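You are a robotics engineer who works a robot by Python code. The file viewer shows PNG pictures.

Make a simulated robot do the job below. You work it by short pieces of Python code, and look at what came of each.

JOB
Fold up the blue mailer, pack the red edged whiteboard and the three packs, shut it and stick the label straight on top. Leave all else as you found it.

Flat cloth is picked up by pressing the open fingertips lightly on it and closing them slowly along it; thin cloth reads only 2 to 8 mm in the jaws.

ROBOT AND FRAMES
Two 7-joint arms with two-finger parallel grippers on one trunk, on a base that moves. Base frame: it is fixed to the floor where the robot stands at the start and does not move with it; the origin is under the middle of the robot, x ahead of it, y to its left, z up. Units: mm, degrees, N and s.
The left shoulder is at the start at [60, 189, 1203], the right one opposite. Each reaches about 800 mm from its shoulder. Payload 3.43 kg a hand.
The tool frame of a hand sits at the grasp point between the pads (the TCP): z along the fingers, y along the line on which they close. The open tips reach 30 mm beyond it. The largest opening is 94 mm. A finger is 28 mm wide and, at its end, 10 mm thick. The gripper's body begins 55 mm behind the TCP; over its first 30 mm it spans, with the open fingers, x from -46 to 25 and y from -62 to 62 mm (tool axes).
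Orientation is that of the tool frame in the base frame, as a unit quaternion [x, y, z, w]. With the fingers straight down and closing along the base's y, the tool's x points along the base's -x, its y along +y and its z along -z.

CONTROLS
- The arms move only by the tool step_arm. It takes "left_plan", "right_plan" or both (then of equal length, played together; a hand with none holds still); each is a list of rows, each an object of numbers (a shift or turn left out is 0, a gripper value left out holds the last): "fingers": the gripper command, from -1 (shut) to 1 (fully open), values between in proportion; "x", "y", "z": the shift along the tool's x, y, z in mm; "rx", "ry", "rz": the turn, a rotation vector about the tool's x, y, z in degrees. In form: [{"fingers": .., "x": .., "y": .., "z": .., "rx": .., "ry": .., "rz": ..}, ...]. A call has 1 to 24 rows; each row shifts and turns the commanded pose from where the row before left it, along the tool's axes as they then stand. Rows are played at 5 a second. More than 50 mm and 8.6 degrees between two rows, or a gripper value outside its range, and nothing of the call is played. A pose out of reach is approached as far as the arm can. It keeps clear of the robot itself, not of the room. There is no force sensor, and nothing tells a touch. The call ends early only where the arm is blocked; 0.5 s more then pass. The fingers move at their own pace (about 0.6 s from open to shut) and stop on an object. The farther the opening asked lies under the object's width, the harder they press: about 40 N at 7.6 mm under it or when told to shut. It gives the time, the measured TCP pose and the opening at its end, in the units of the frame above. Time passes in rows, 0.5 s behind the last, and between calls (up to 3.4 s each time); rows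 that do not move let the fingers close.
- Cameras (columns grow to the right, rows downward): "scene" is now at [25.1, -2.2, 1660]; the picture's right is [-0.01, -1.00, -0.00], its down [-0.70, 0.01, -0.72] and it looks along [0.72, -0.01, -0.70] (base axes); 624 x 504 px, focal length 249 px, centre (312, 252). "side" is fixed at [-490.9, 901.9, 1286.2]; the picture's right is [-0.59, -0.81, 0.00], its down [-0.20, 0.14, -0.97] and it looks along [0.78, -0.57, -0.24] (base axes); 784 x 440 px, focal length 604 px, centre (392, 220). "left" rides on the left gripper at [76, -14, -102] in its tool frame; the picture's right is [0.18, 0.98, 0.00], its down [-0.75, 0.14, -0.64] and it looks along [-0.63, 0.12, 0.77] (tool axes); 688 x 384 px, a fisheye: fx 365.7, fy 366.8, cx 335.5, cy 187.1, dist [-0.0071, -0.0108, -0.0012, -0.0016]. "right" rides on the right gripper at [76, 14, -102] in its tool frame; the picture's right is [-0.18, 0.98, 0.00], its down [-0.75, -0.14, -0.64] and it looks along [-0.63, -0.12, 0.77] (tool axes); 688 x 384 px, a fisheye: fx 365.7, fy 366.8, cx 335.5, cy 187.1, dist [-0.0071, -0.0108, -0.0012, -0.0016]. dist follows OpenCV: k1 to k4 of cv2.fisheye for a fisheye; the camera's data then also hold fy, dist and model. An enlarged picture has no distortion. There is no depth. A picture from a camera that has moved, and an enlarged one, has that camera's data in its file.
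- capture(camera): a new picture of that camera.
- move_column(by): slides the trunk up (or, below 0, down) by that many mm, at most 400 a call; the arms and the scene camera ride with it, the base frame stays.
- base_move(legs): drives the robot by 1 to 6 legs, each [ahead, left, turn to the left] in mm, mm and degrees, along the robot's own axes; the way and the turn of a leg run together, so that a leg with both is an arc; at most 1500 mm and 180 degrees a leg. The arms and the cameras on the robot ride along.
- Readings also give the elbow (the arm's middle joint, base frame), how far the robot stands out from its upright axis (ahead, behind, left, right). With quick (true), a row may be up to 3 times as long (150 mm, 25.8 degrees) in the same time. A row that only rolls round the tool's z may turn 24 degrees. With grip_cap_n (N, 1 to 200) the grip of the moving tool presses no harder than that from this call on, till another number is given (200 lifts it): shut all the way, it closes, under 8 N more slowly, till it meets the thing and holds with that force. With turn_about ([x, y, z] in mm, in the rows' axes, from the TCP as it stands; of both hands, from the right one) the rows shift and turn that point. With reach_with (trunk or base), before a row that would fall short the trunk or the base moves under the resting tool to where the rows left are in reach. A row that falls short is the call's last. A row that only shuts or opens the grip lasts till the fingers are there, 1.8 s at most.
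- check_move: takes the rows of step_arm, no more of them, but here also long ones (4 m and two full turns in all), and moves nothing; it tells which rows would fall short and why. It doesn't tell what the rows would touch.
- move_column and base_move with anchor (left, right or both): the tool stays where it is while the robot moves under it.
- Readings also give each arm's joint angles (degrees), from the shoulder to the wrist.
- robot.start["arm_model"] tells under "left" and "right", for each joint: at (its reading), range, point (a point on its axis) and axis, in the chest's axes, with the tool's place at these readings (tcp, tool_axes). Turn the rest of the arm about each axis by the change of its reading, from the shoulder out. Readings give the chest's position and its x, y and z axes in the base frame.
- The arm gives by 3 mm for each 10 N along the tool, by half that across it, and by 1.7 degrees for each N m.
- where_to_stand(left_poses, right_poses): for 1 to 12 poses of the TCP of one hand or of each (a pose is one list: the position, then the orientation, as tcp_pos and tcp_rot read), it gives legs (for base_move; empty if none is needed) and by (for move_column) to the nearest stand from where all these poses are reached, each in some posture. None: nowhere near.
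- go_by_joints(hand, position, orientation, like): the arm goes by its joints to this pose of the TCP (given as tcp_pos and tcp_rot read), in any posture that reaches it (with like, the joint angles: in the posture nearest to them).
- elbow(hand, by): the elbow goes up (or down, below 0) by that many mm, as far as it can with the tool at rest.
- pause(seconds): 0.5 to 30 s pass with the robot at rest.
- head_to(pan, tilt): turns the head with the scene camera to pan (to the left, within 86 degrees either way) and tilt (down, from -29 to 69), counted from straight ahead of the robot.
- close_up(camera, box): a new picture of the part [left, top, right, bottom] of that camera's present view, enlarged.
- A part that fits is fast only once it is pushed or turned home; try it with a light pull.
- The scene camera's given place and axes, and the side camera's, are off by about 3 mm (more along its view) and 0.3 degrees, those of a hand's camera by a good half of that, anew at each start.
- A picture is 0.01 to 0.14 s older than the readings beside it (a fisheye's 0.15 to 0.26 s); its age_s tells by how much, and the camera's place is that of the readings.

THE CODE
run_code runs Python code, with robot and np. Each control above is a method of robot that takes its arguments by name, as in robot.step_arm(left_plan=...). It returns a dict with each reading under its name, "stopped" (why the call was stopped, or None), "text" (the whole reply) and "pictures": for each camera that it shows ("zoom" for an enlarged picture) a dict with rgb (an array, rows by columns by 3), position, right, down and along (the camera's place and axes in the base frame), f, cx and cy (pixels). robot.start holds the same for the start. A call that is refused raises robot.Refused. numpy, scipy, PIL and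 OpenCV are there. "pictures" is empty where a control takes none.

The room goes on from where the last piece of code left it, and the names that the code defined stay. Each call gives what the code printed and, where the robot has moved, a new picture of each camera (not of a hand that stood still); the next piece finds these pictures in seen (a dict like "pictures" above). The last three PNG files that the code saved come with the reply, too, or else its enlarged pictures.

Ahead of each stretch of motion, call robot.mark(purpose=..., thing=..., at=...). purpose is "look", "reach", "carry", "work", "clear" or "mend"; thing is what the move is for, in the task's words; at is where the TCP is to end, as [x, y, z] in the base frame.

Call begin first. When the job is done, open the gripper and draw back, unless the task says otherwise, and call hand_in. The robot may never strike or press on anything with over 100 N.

Request:
begin()

```text
The code runs in /workdir/runs/start0.
time_s: 0.0
left_tcp_pos: [447.2, 221.4, 970.4]
left_tcp_rot: [0.0, 1.0, 0.0, -0.001]
left_grip_width: 94.1
left_joint angles: [4.8, 31.6, 23.2, 98.3, 0.0, 26.9, -4.9]
left_elbow: [292.2, 206.0, 1399.3]
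right_tcp_pos: [398.2, -505.3, 958.5]
right_tcp_rot: [0.001, 1.0, 0.001, -0.001]
right_grip_width: 93.7
right_joint angles: [43.0, 44.7, 17.6, 80.4, 0.0, 37.3, -43.1]
right_elbow: [252.3, -372.5, 1357.7]
trunk travel left (down, up): [-775.0, 215.0]
robot x, y, heading: [-2.3, 4.8, 0.3]
stands out: [493.0, 230.0, 283.0, 566.0]
chest position: [1.5, -2.2, 1201.3]
chest axes: [[1.0, 0.0, -0.0018], [0.0, 1.0, 0.0009], [0.0018, -0.0009, 1.0]]
head pan, tilt: [-0.5, 44.0]
at 0 s; pictures: scene, right, left, side
```

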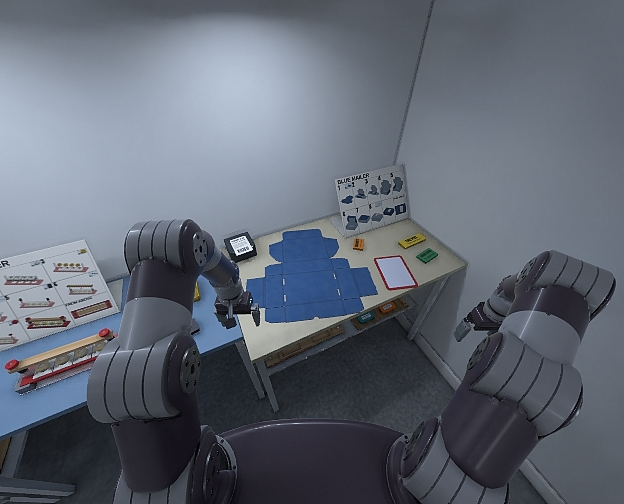

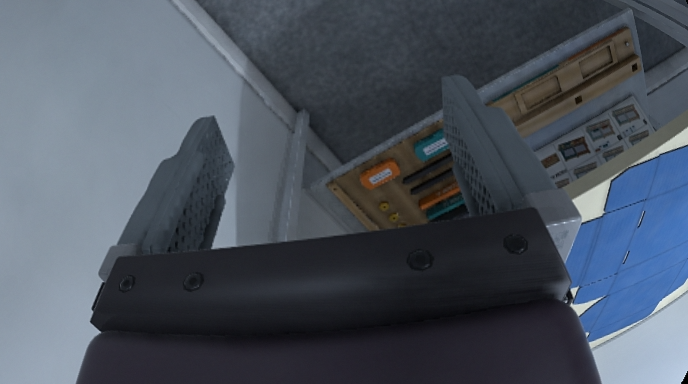

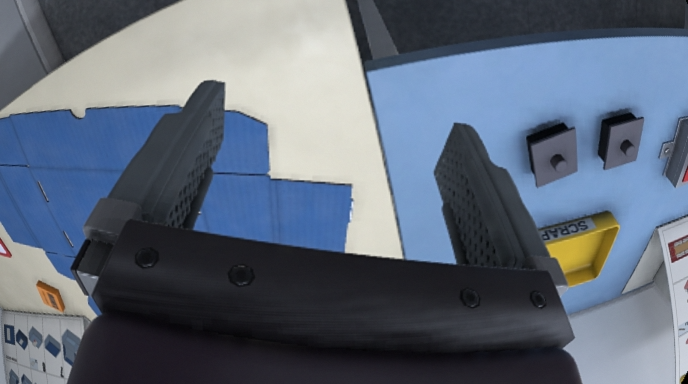

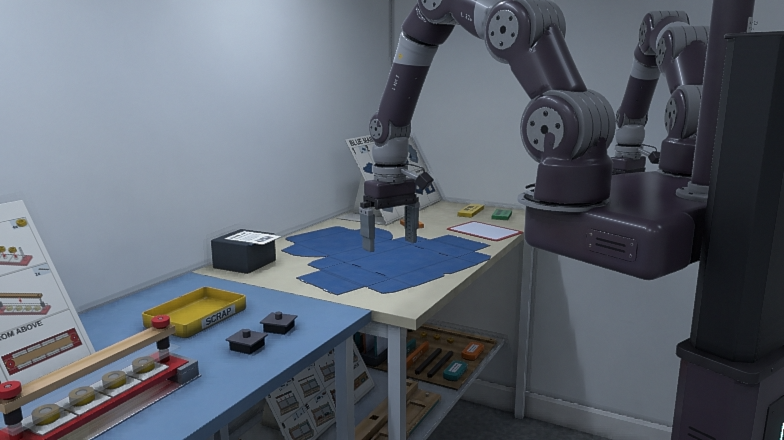

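```python
import json
print(robot.start.keys())
print(robot.start['text'])
print(robot.start['arm_model'])
r=robot.close_up(camera="scene", box=[325,155,425,240])
r=robot.close_up(camera="scene", box=[235,215,395,335])
r=robot.close_up(camera="scene", box=[340,215,470,310])
```

```text
dict_keys(['stopped', 'text', 'time_s', 'left_tcp_pos', 'left_tcp_rot', 'left_grip_width', 'left_joint angles', 'left_elbow', 'right_tcp_pos', 'right_tcp_rot', 'right_grip_width', 'right_joint angles', 'right_elbow', 'trunk travel left (down, up)', 'robot x, y, heading', 'stands out', 'chest position', 'chest axes', 'head pan, tilt', 'pictures', 'arm_model'])
time_s: 0.0
left_tcp_pos: [447.2, 221.4, 970.4]
left_tcp_rot: [0.0, 1.0, 0.0, -0.001]
left_grip_width: 94.1
left_joint angles: [4.8, 31.6, 23.2, 98.3, 0.0, 26.9, -4.9]
left_elbow: [292.2, 206.0, 1399.3]
right_tcp_pos: [398.2, -505.3, 958.5]
right_tcp_rot: [0.001, 1.0, 0.001, -0.001]
right_grip_width: 93.7
right_joint angles: [43.0, 44.7, 17.6, 80.4, 0.0, 37.3, -43.1]
right_elbow: [252.3, -372.5, 1357.7]
trunk travel left (down, up): [-775.0, 215.0]
robot x, y, heading: [-2.3, 4.8, 0.3]
stands out: [493.0, 230.0, 283.0, 566.0]
chest position: [1.5, -2.2, 1201.3]
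chest axes: [[1.0, 0.0, -0.0018], [0.0, 1.0, 0.0009], [0.0018, -0.0009, 1.0]]
head pan, tilt: [-0.5, 44.0]
{'left': {'at': [4.84, 31.63, 23.2, 98.26, 0.01, 26.86, -4.85], 'range': [[-129.0, 129.0], [-18.0, 155.0], [-26.0, 95.0], [2.0, 147.0], [-164.0, 164.0], [-115.0, 55.0], [-172.0, 172.0]], 'point': [[58.0, 189.8, -99.7], [57.8, 189.9, 0.3], [140.5, 197.0, 135.7], [289.6, 209.7, 199.0], [359.6, 215.6, 137.6], [442.8, 222.5, -26.2], [443.0, 222.4, -96.2]], 'axis': [[-0.0018, 0.0009, 1.0], [-0.0844, 0.9964, -0.001], [-0.0844, 0.9964, -0.001], [-0.0844, 0.9964, -0.001], [-0.4525, -0.0374, 0.891], [-0.0845, 0.9964, -0.0011], [-0.0026, 0.0009, 1.0]], 'slides': [False, False, False, False, False, False, False], 'tcp': [443.4, 222.3, -231.2], 'tool_axes': [[-1.0, 0.0, -0.0026], [0.0, 1.0, -0.0009], [0.0026, -0.0009, -1.0]]}, 'right': {'at': [43.05, 44.69, 17.56, 80.43, 0.04, 37.29, -43.08], 'range': [[-129.0, 129.0], [-18.0, 155.0], [-26.0, 95.0], [2.0, 147.0], [-164.0, 164.0], [-115.0, 55.0], [-172.0, 172.0]], 'point': [[58.0, -187.9, -99.3], [57.8, -187.8, 0.7], [139.2, -263.9, 113.8], [253.6, -370.8, 157.3], [312.2, -425.5, 109.6], [393.9, -501.7, -36.5], [394.1, -501.8, -106.5]], 'axis': [[0.0018, -0.0009, -1.0], [0.6826, 0.7308, 0.0006], [0.6826, 0.7308, 0.0006], [0.6826, 0.7308, 0.0006], [0.4444, -0.4145, -0.7942], [0.6831, 0.7304, 0.001], [0.0025, -0.0009, -1.0]], 'slides': [False, False, False, False, False, False, False], 'tcp': [394.4, -501.9, -241.5], 'tool_axes': [[-1.0, 0.0, -0.0025], [0.0, 1.0, -0.0009], [0.0025, -0.0009, -1.0]]}}
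at 0 s; pictures: 002_zoom.png, 003_zoom.png, 004_zoom.png
```

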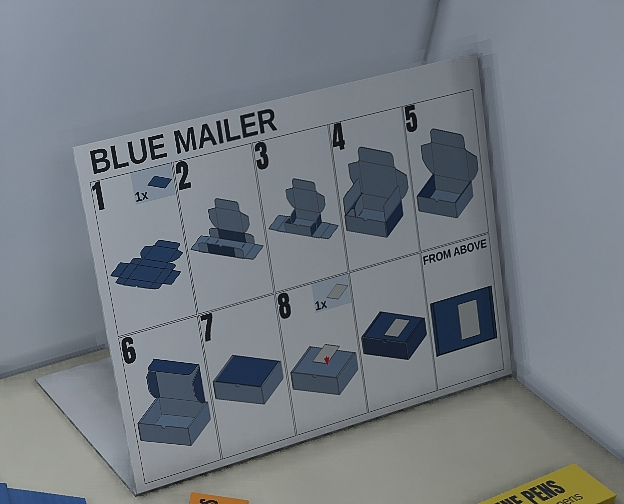

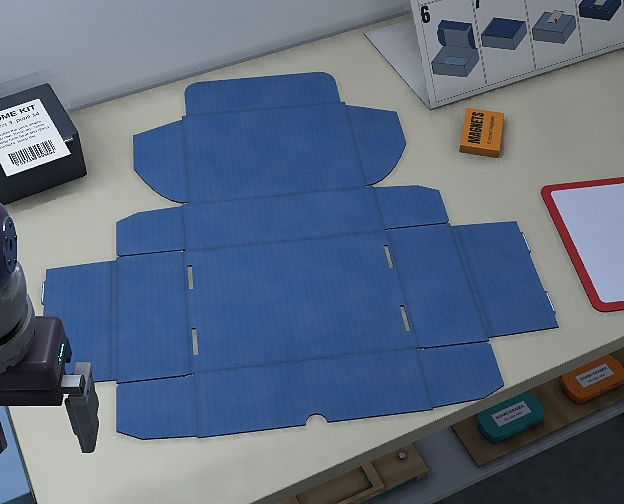

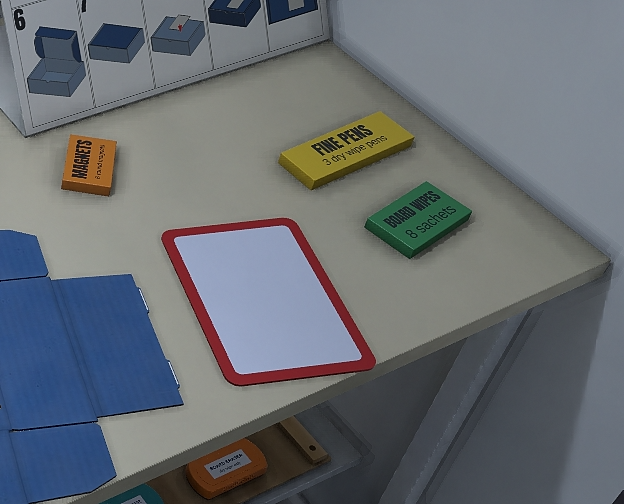

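```python
r=robot.close_up(camera="scene", box=[336,176,376,208])
r=robot.close_up(camera="scene", box=[366,168,410,204])
r=robot.close_up(camera="scene", box=[340,200,380,234])
```

```text
at 0 s; pictures: 005_zoom.png, 006_zoom.png, 007_zoom.png
```

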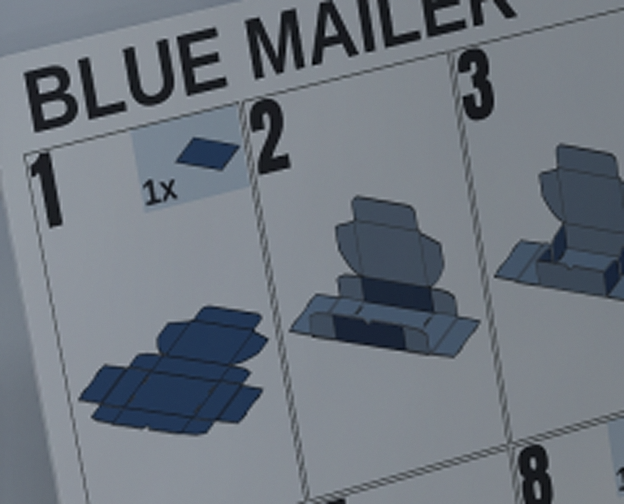

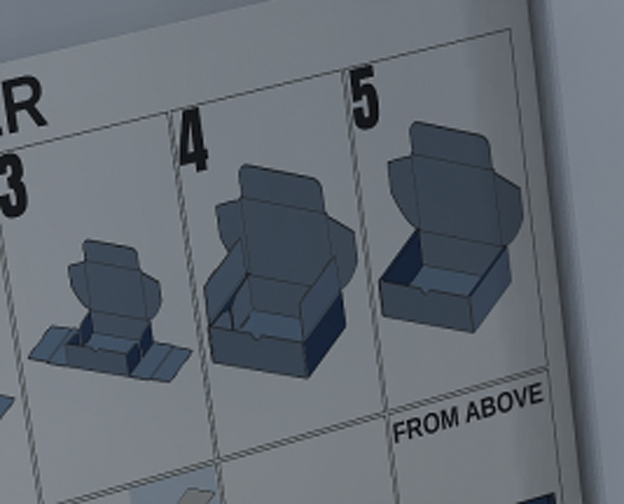

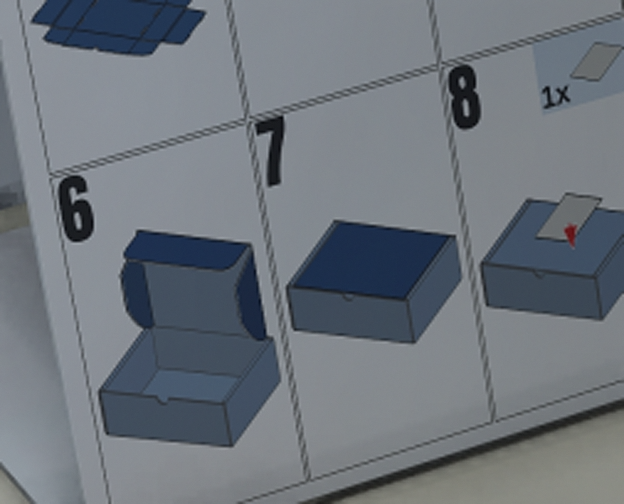

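```python
r=robot.close_up(camera="scene", box=[370,193,412,227])
r=robot.close_up(camera="scene", box=[215,222,270,267])
r=robot.close_up(camera="side", box=[190,190,550,340])
```

```text
at 0 s; pictures: 008_zoom.png, 009_zoom.png, 010_zoom.png
```

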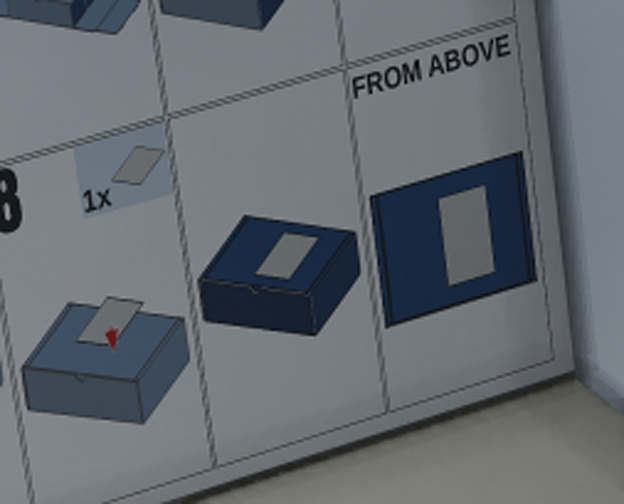

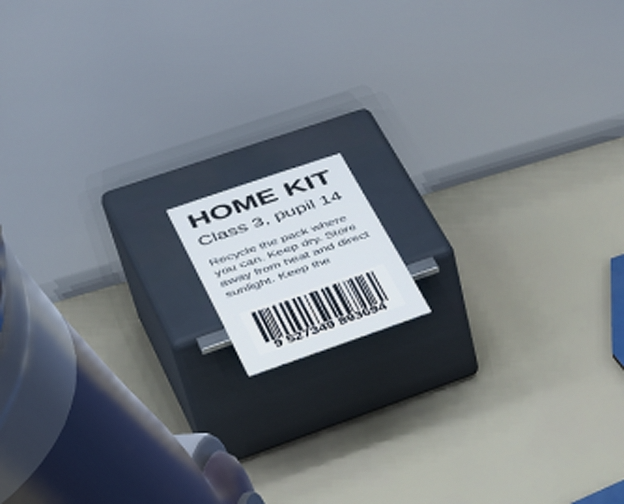

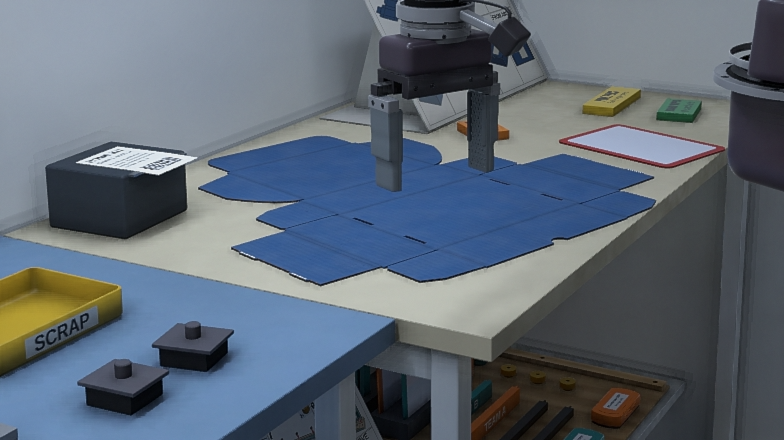

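```python
import numpy as np, cv2
from PIL import Image, ImageDraw
from scipy.spatial.transform import Rotation as R
np.set_printoptions(precision=1, suppress=True, linewidth=160)
def ray(p,u,v):
    if 'dist' in p and p.get('dist') is not None and np.any(np.array(p['dist'])!=0):
        K=np.array([[p['f'],0,p['cx']],[0,p.get('fy',p['f']),p['cy']],[0,0,1.]])
        xy=cv2.fisheye.undistortPoints(np.array([[[u,v]]],float),K,np.array(p['dist'],float))[0,0]
    else:
        xy=((u-p['cx'])/p['f'],(v-p['cy'])/p.get('fy',p['f']))
    d=np.array(p['right'])*xy[0]+np.array(p['down'])*xy[1]+np.array(p['along'])
    return np.array(p['position'],float), d/np.linalg.norm(d)
def onz(p,u,v,z):
    o,d=ray(p,u,v); return o+d*(z-o[2])/d[2]
def tri(*obs):
    A=np.zeros((3,3));b=np.zeros(3);rs=[]
    for p,u,v in obs:
        o,d=ray(p,u,v);M=np.eye(3)-np.outer(d,d);A+=M;b+=M@o;rs.append((o,d))
    x=np.linalg.solve(A,b)
    return x,[round(float(np.linalg.norm(np.cross(x-o,d))),1) for o,d in rs]
def proj(p,X):
    X=np.atleast_2d(np.array(X,float))-np.array(p['position'])
    c=np.stack([X@np.array(p['right']),X@np.array(p['down']),X@np.array(p['along'])],1)
    if 'dist' in p and p.get('dist') is not None and np.any(np.array(p['dist'])!=0):
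        r=np.hypot(c[:,0],c[:,1]);th=np.arctan2(r,c[:,2]);k=p['dist']
        td=th*(1+k[0]*th**2+k[1]*th**4+k[2]*th**6+k[3]*th**8)
        return np.stack([p['f']*td*c[:,0]/r+p['cx'],p.get('fy',p['f'])*td*c[:,1]/r+p['cy']],1)
    return np.stack([p['f']*c[:,0]/c[:,2]+p['cx'],p.get('fy',p['f'])*c[:,1]/c[:,2]+p['cy']],1)
def zoom(cam,box):
    return robot.close_up(camera=cam,box=[int(b) for b in box])['pictures']['zoom']
def grid(p,name,scale=2,step=50):
    im=Image.fromarray(p['rgb']); im=im.resize((im.width*scale,im.height*scale),Image.BICUBIC)
    d=ImageDraw.Draw(im)
    for x in range(0,p['rgb'].shape[1],step):
        d.line([(x*scale,0),(x*scale,8)],fill=(255,255,0)); d.text((x*scale+2,8),str(x),fill=(255,255,0))
    for y in range(0,p['rgb'].shape[0],step):
        d.line([(0,y*scale),(8,y*scale)],fill=(255,255,0)); d.text((10,y*scale),str(y),fill=(255,255,0))
    im.save(name)
S0=robot.start['pictures']
for k,v in S0.items(): print(k,{a:b for a,b in v.items() if a!='rgb'})
zA=zoom('scene',[235,215,395,335]); zS=zoom('side',[275,205,505,310])
print({a:b for a,b in zA.items() if a!='rgb'})
grid(zA,'a.png'); grid(zS,'b.png')
```

```text
scene {'position': array([  25.1,   -2.2, 1660. ]), 'right': array([-0., -1., -0.]), 'down': array([-0.7,  0. , -0.7]), 'along': array([ 0.7, -0. , -0.7]), 'f': 249.3, 'cx': 312.0, 'cy': 252.0, 'age_s': 0.04}
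right {'position': array([ 322.6, -490. , 1061.6]), 'right': array([ 0.2,  1. , -0. ]), 'down': array([ 0.8, -0.1,  0.6]), 'along': array([ 0.6, -0.1, -0.8]), 'f': 365.7, 'cx': 335.5, 'cy': 187.1, 'fy': 366.8, 'dist': array([-0., -0., -0., -0.]), 'model': 'fisheye', 'age_s': 0.238}
left {'position': array([ 371.1,  206.9, 1071.1]), 'right': array([-0.2,  1. , -0. ]), 'down': array([0.8, 0.1, 0.6]), 'along': array([ 0.6,  0.1, -0.8]), 'f': 365.7, 'cx': 335.5, 'cy': 187.1, 'fy': 366.8, 'dist': array([-0., -0., -0., -0.]), 'model': 'fisheye', 'age_s': 0.255}
side {'position': array([-490.9,  901.9, 1286.2]), 'right': array([-0.6, -0.8,  0. ]), 'down': array([-0.2,  0.1, -1. ]), 'along': array([ 0.8, -0.6, -0.2]), 'f': 604.4, 'cx': 392.0, 'cy': 220.0, 'age_s': 0.091}
{'position': array([  25.1,   -2.2, 1660. ]), 'right': array([-0., -1., -0.]), 'down': array([-0.7,  0. , -0.7]), 'along': array([ 0.7, -0. , -0.7]), 'f': 972.2, 'cx': 300.3, 'cy': 162.3, 'age_s': 0.04}
at 0 s; pictures: a.png, b.png
```

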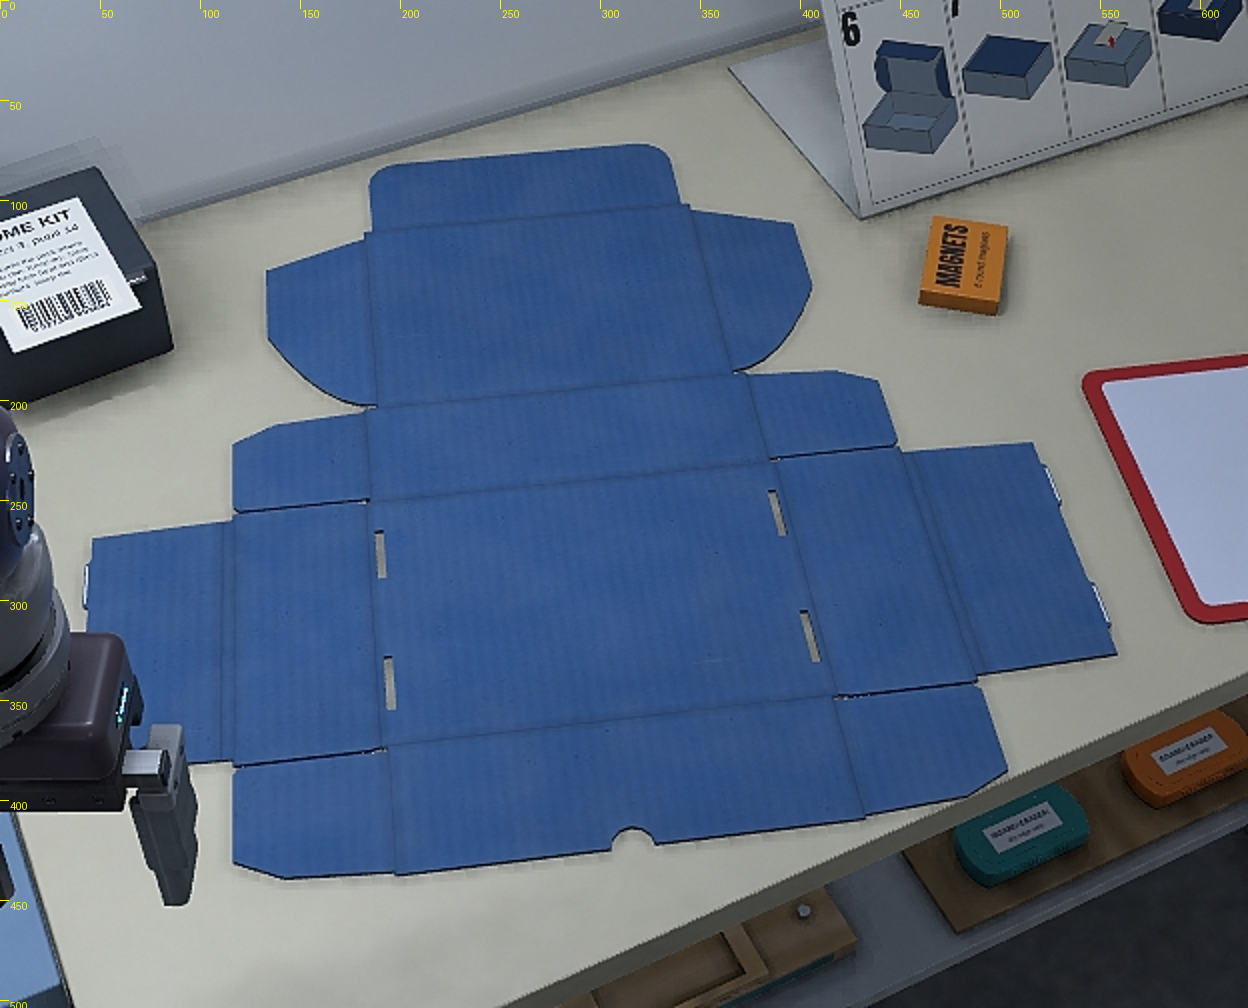

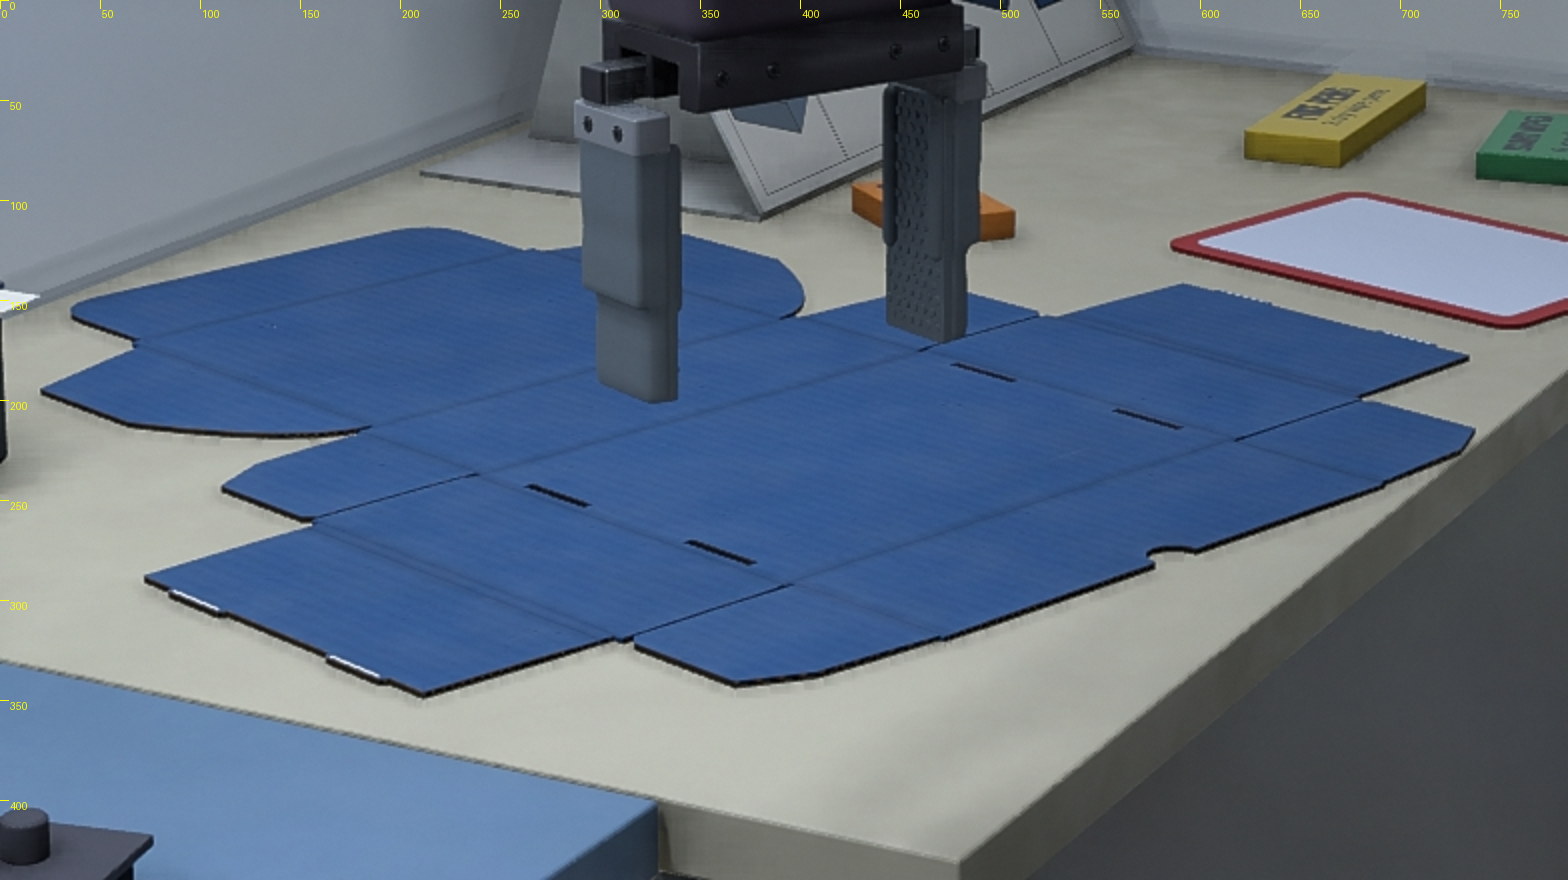

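```python
pairs={'innerL_far':((93,539),(145,577)),'innerR_near':((1117,654),(1468,356)),'innerR_far':((1032,443),(1184,284)),
'slotLfar_far':((379,531),(531,486)),'slotLnear_near':((391,709),(752,562)),'slotRfar_far':((772,491),(955,364)),'slotRnear_near':((816,661),(1179,427)),
'earFL_cham':((233,861),(737,684)),'lidflapL':((267,270),(41,391)),'earFR':((1007,771),(1474,430)),'card':((861,218),(760,219)),'card2':((728,68),(420,173)),'notchL':((611,849),(1152,565))}
for k,(a,b) in pairs.items():
    print(k,*tri((zA,a[0]/2,a[1]/2),(zS,b[0]/2,b[1]/2)))
```

```text
innerL_far [737.3 280.3 803.4] [0.3, 0.3]
innerR_near [ 653.9 -285.   803.2] [1.8, 1.8]
innerR_far [ 808.  -265.5  802.7] [1.3, 1.3]
slotLfar_far [741.5 118.1 803.7] [0.2, 0.2]
slotLnear_near [620.1 103.4 804.7] [0.6, 0.6]
slotRfar_far [ 771.1 -107.8  803.2] [1.0, 1.0]
slotRnear_near [ 649.5 -122.3  804.3] [1.2, 1.2]
earFL_cham [531.1 174.6 803.7] [0.5, 0.5]
lidflapL [965.2 207.6 801.7] [0.2, 0.2]
earFR [ 580.9 -214.   803.3] [1.5, 1.5]
card [1015.  -185.7  801. ] [1.0, 1.0]
card2 [1186.1 -105.4  800.2] [1.6, 1.6]
notchL [537.8 -10.8 802.9] [1.1, 1.1]
at 0 s; pictures: none, as the robot has not moved
```

```python
ZB=803.
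def ortho(pics,O,ang,xr,yr,z,res=0.5):
    # image: right = u (box right), up = v (away)
    c,s=np.cos(np.radians(ang)),np.sin(np.radians(ang))
    ev=np.array([c,s,0]);eu=np.array([s,-c,0])
    us=np.arange(xr[0],xr[1],res);vs=np.arange(yr[1],yr[0],-res)
    U,V=np.meshgrid(us,vs)
    P=np.array([O[0],O[1],z])+U[...,None]*eu+V[...,None]*ev
    out=np.zeros(U.shape+(3,),np.uint8)
    for p in pics:
        uv=proj(p,P.reshape(-1,3)).reshape(U.shape+(2,)).astype(np.float32)
        h,w=p['rgb'].shape[:2]
        m=(uv[...,0]>1)&(uv[...,0]<w-2)&(uv[...,1]>1)&(uv[...,1]<h-2)&(((P-np.array(p['position']))@np.array(p['along']))>0)
        im=cv2.remap(p['rgb'],uv[...,0]-0.5,uv[...,1]-0.5,cv2.INTER_CUBIC)
        out[m]=im[m]
    im=Image.fromarray(out);d=ImageDraw.Draw(im)
    st=50 if (xr[1]-xr[0])>300 else 20
    for u in range(int(np.ceil(xr[0]/st)*st),int(xr[1]),st):
        x=(u-xr[0])/res; d.line([(x,0),(x,10)],fill=(255,255,0)); d.text((x+2,10),str(u),fill=(255,255,0))
        for v in range(int(np.ceil(yr[0]/st)*st),int(yr[1]),st):
            y=(yr[1]-v)/res; d.line([(x-3,y),(x+3,y)],fill=(255,255,0));d.line([(x,y-3),(x,y+3)],fill=(255,255,0))
    for v in range(int(np.ceil(yr[0]/st)*st),int(yr[1]),st):
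        y=(yr[1]-v)/res; d.text((2,y),str(v),fill=(255,255,0))
    return im
tiles=[zoom('scene',[x,y,x+104,y+84]) for x in (215,290,370) for y in (200,262)]
sl=[onz(zA,a[0]/2,a[1]/2,ZB) for a in [(379,531),(391,709),(772,491),(816,661)]]
print(sl); O=np.mean(sl,0); print(O)
d=(sl[0]-sl[2])+(sl[1]-sl[3]); print(np.degrees(np.arctan2(-d[0],d[1])))
d=(sl[0]-sl[1])+(sl[2]-sl[3]); print(np.degrees(np.arctan2(d[1],d[0])))
ANG=7.3
ortho(tiles,O,ANG,(-320,320),(-200,420),ZB,0.5).save('a.png')
ortho(tiles,O,ANG,(-450,750),(-350,600),ZB,0.8).save('b.png')
```

```text
[array([742.3, 118.3, 803. ]), array([620.7, 103.2, 803. ]), array([ 770.1, -108.3,  803. ]), array([ 649.2, -123.2,  803. ])]
[695.6  -2.5 803. ]
7.0925683966328394
7.047769611764529
at 0 s; pictures: a.png, b.png
```

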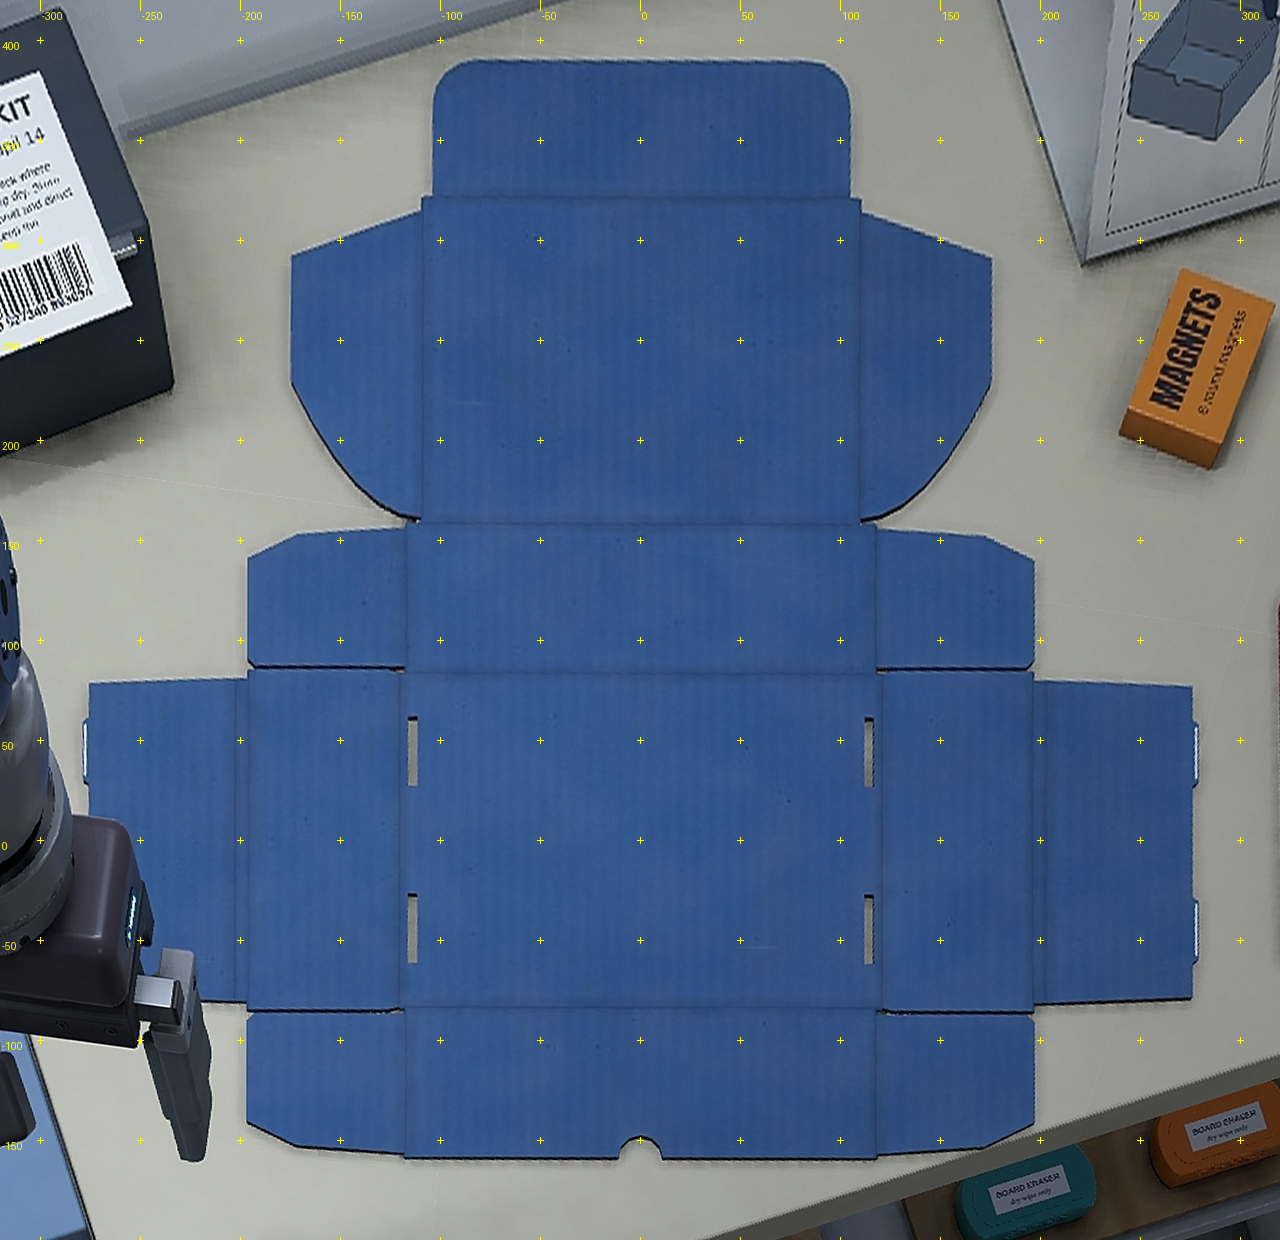

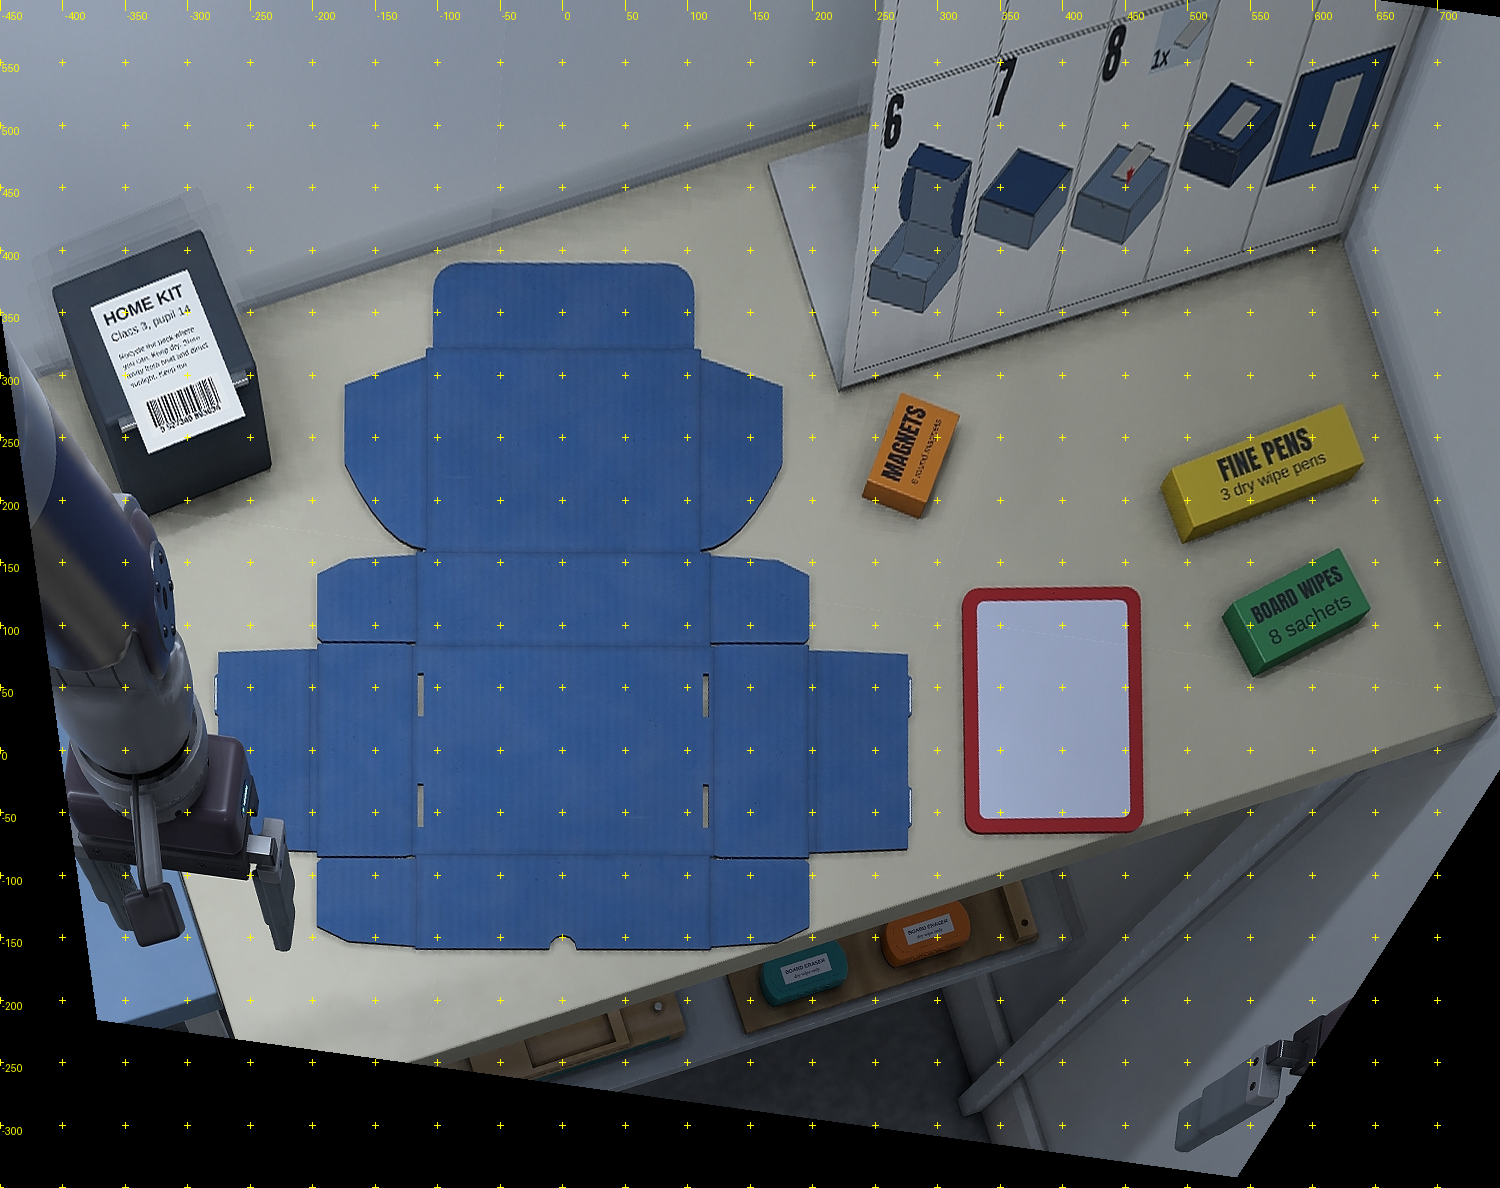

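```python
z1=zoom('side',[300,130,500,262]); grid(z1,'a.png')
z2=zoom('side',[285,255,415,305]); grid(z2,'b.png')
z3=zoom('scene',[440,270,544,354]); grid(z3,'c.png')
print(robot.check_move(left_plan=[{'x':-200,'z':130}])['text'])
```

```text
left hand would fall short: row 1 (row 1: joint 6 at its end (1 is at the shoulder); short by 28.0 mm and 0.0 degrees; no clear posture reaches the last pose from here; it does with the base 100.0 mm ahead and 0.0 to the left; it does with the tool turned by [21.0, -21.0, 0.0] degrees about the base axes; with reach_with the robot looks for a place from which the rows are in reach)
at 0 s; pictures: scene, side, a.png, b.png, c.png
```

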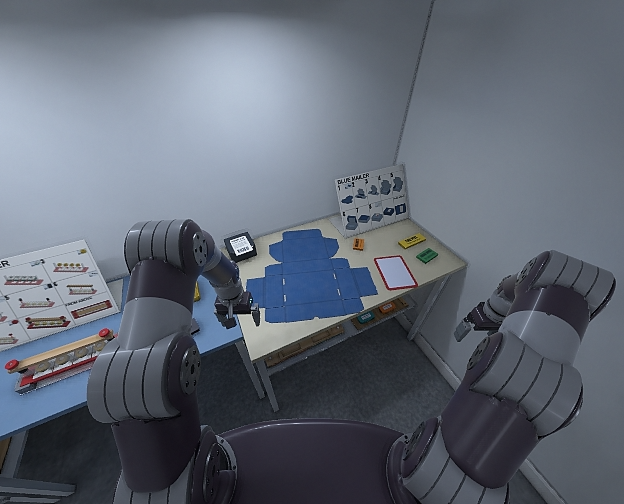

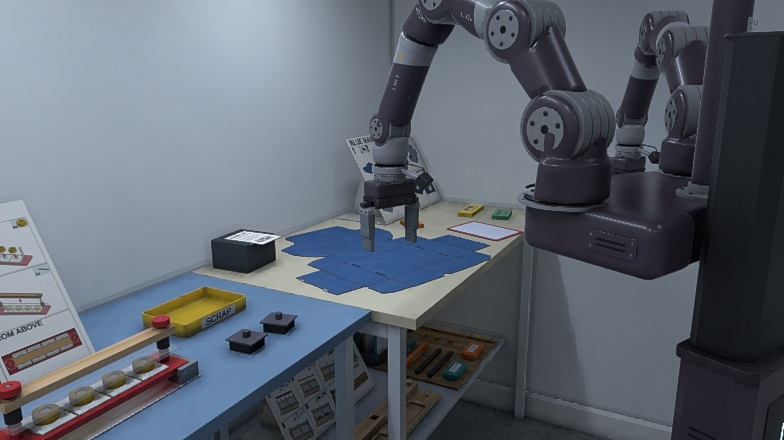

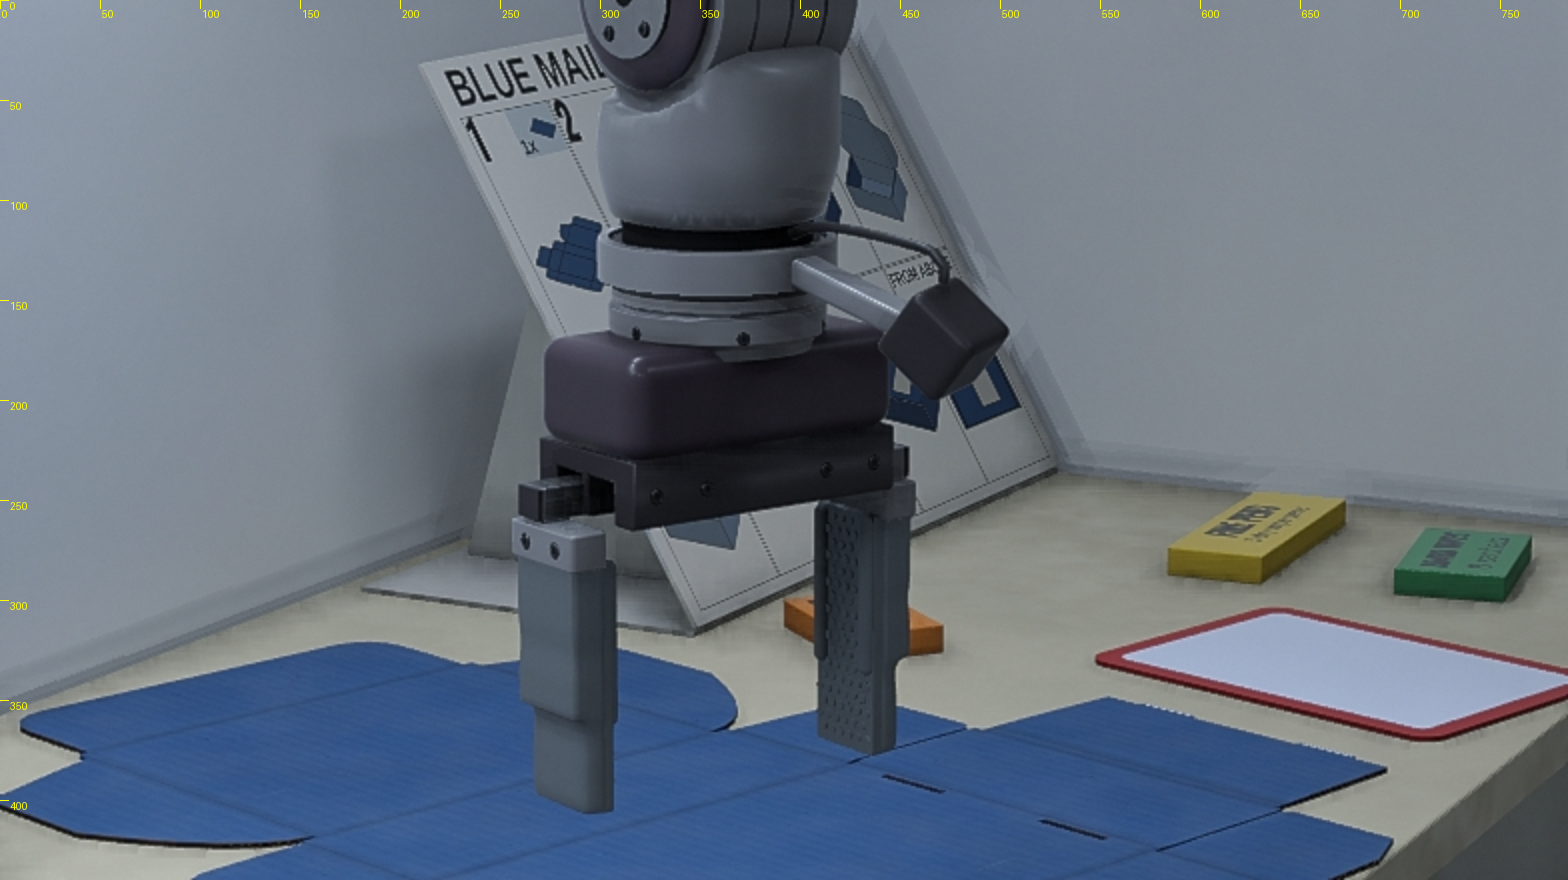

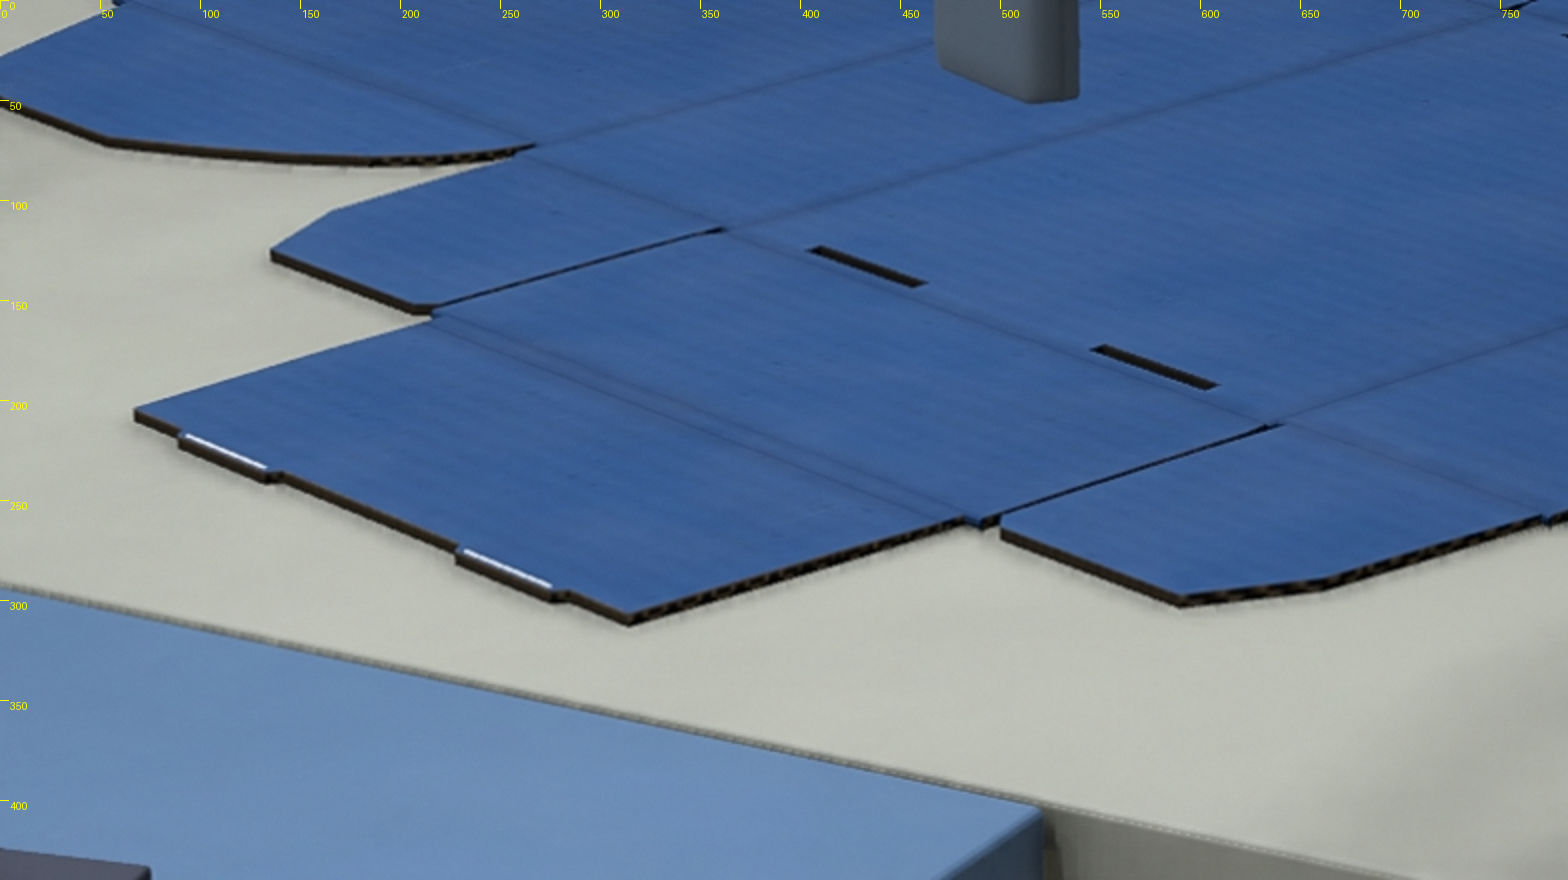

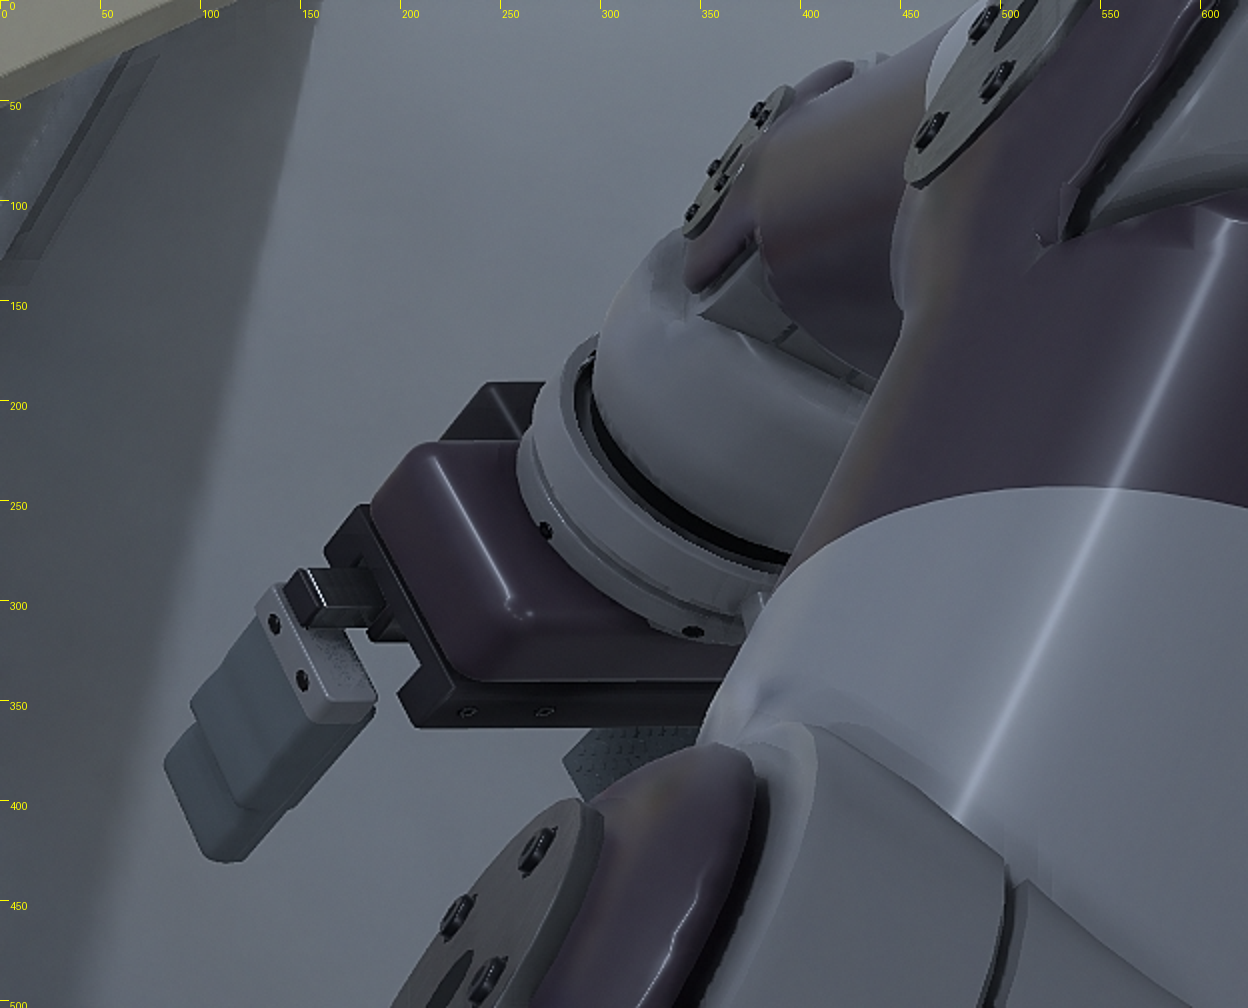

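```python
zT=zoom('scene',[215,270,455,430]); grid(zT,'a.png')
zU=zoom('side',[300,220,690,440]); grid(zU,'b.png')
```

```text
at 0 s; pictures: a.png, b.png
```

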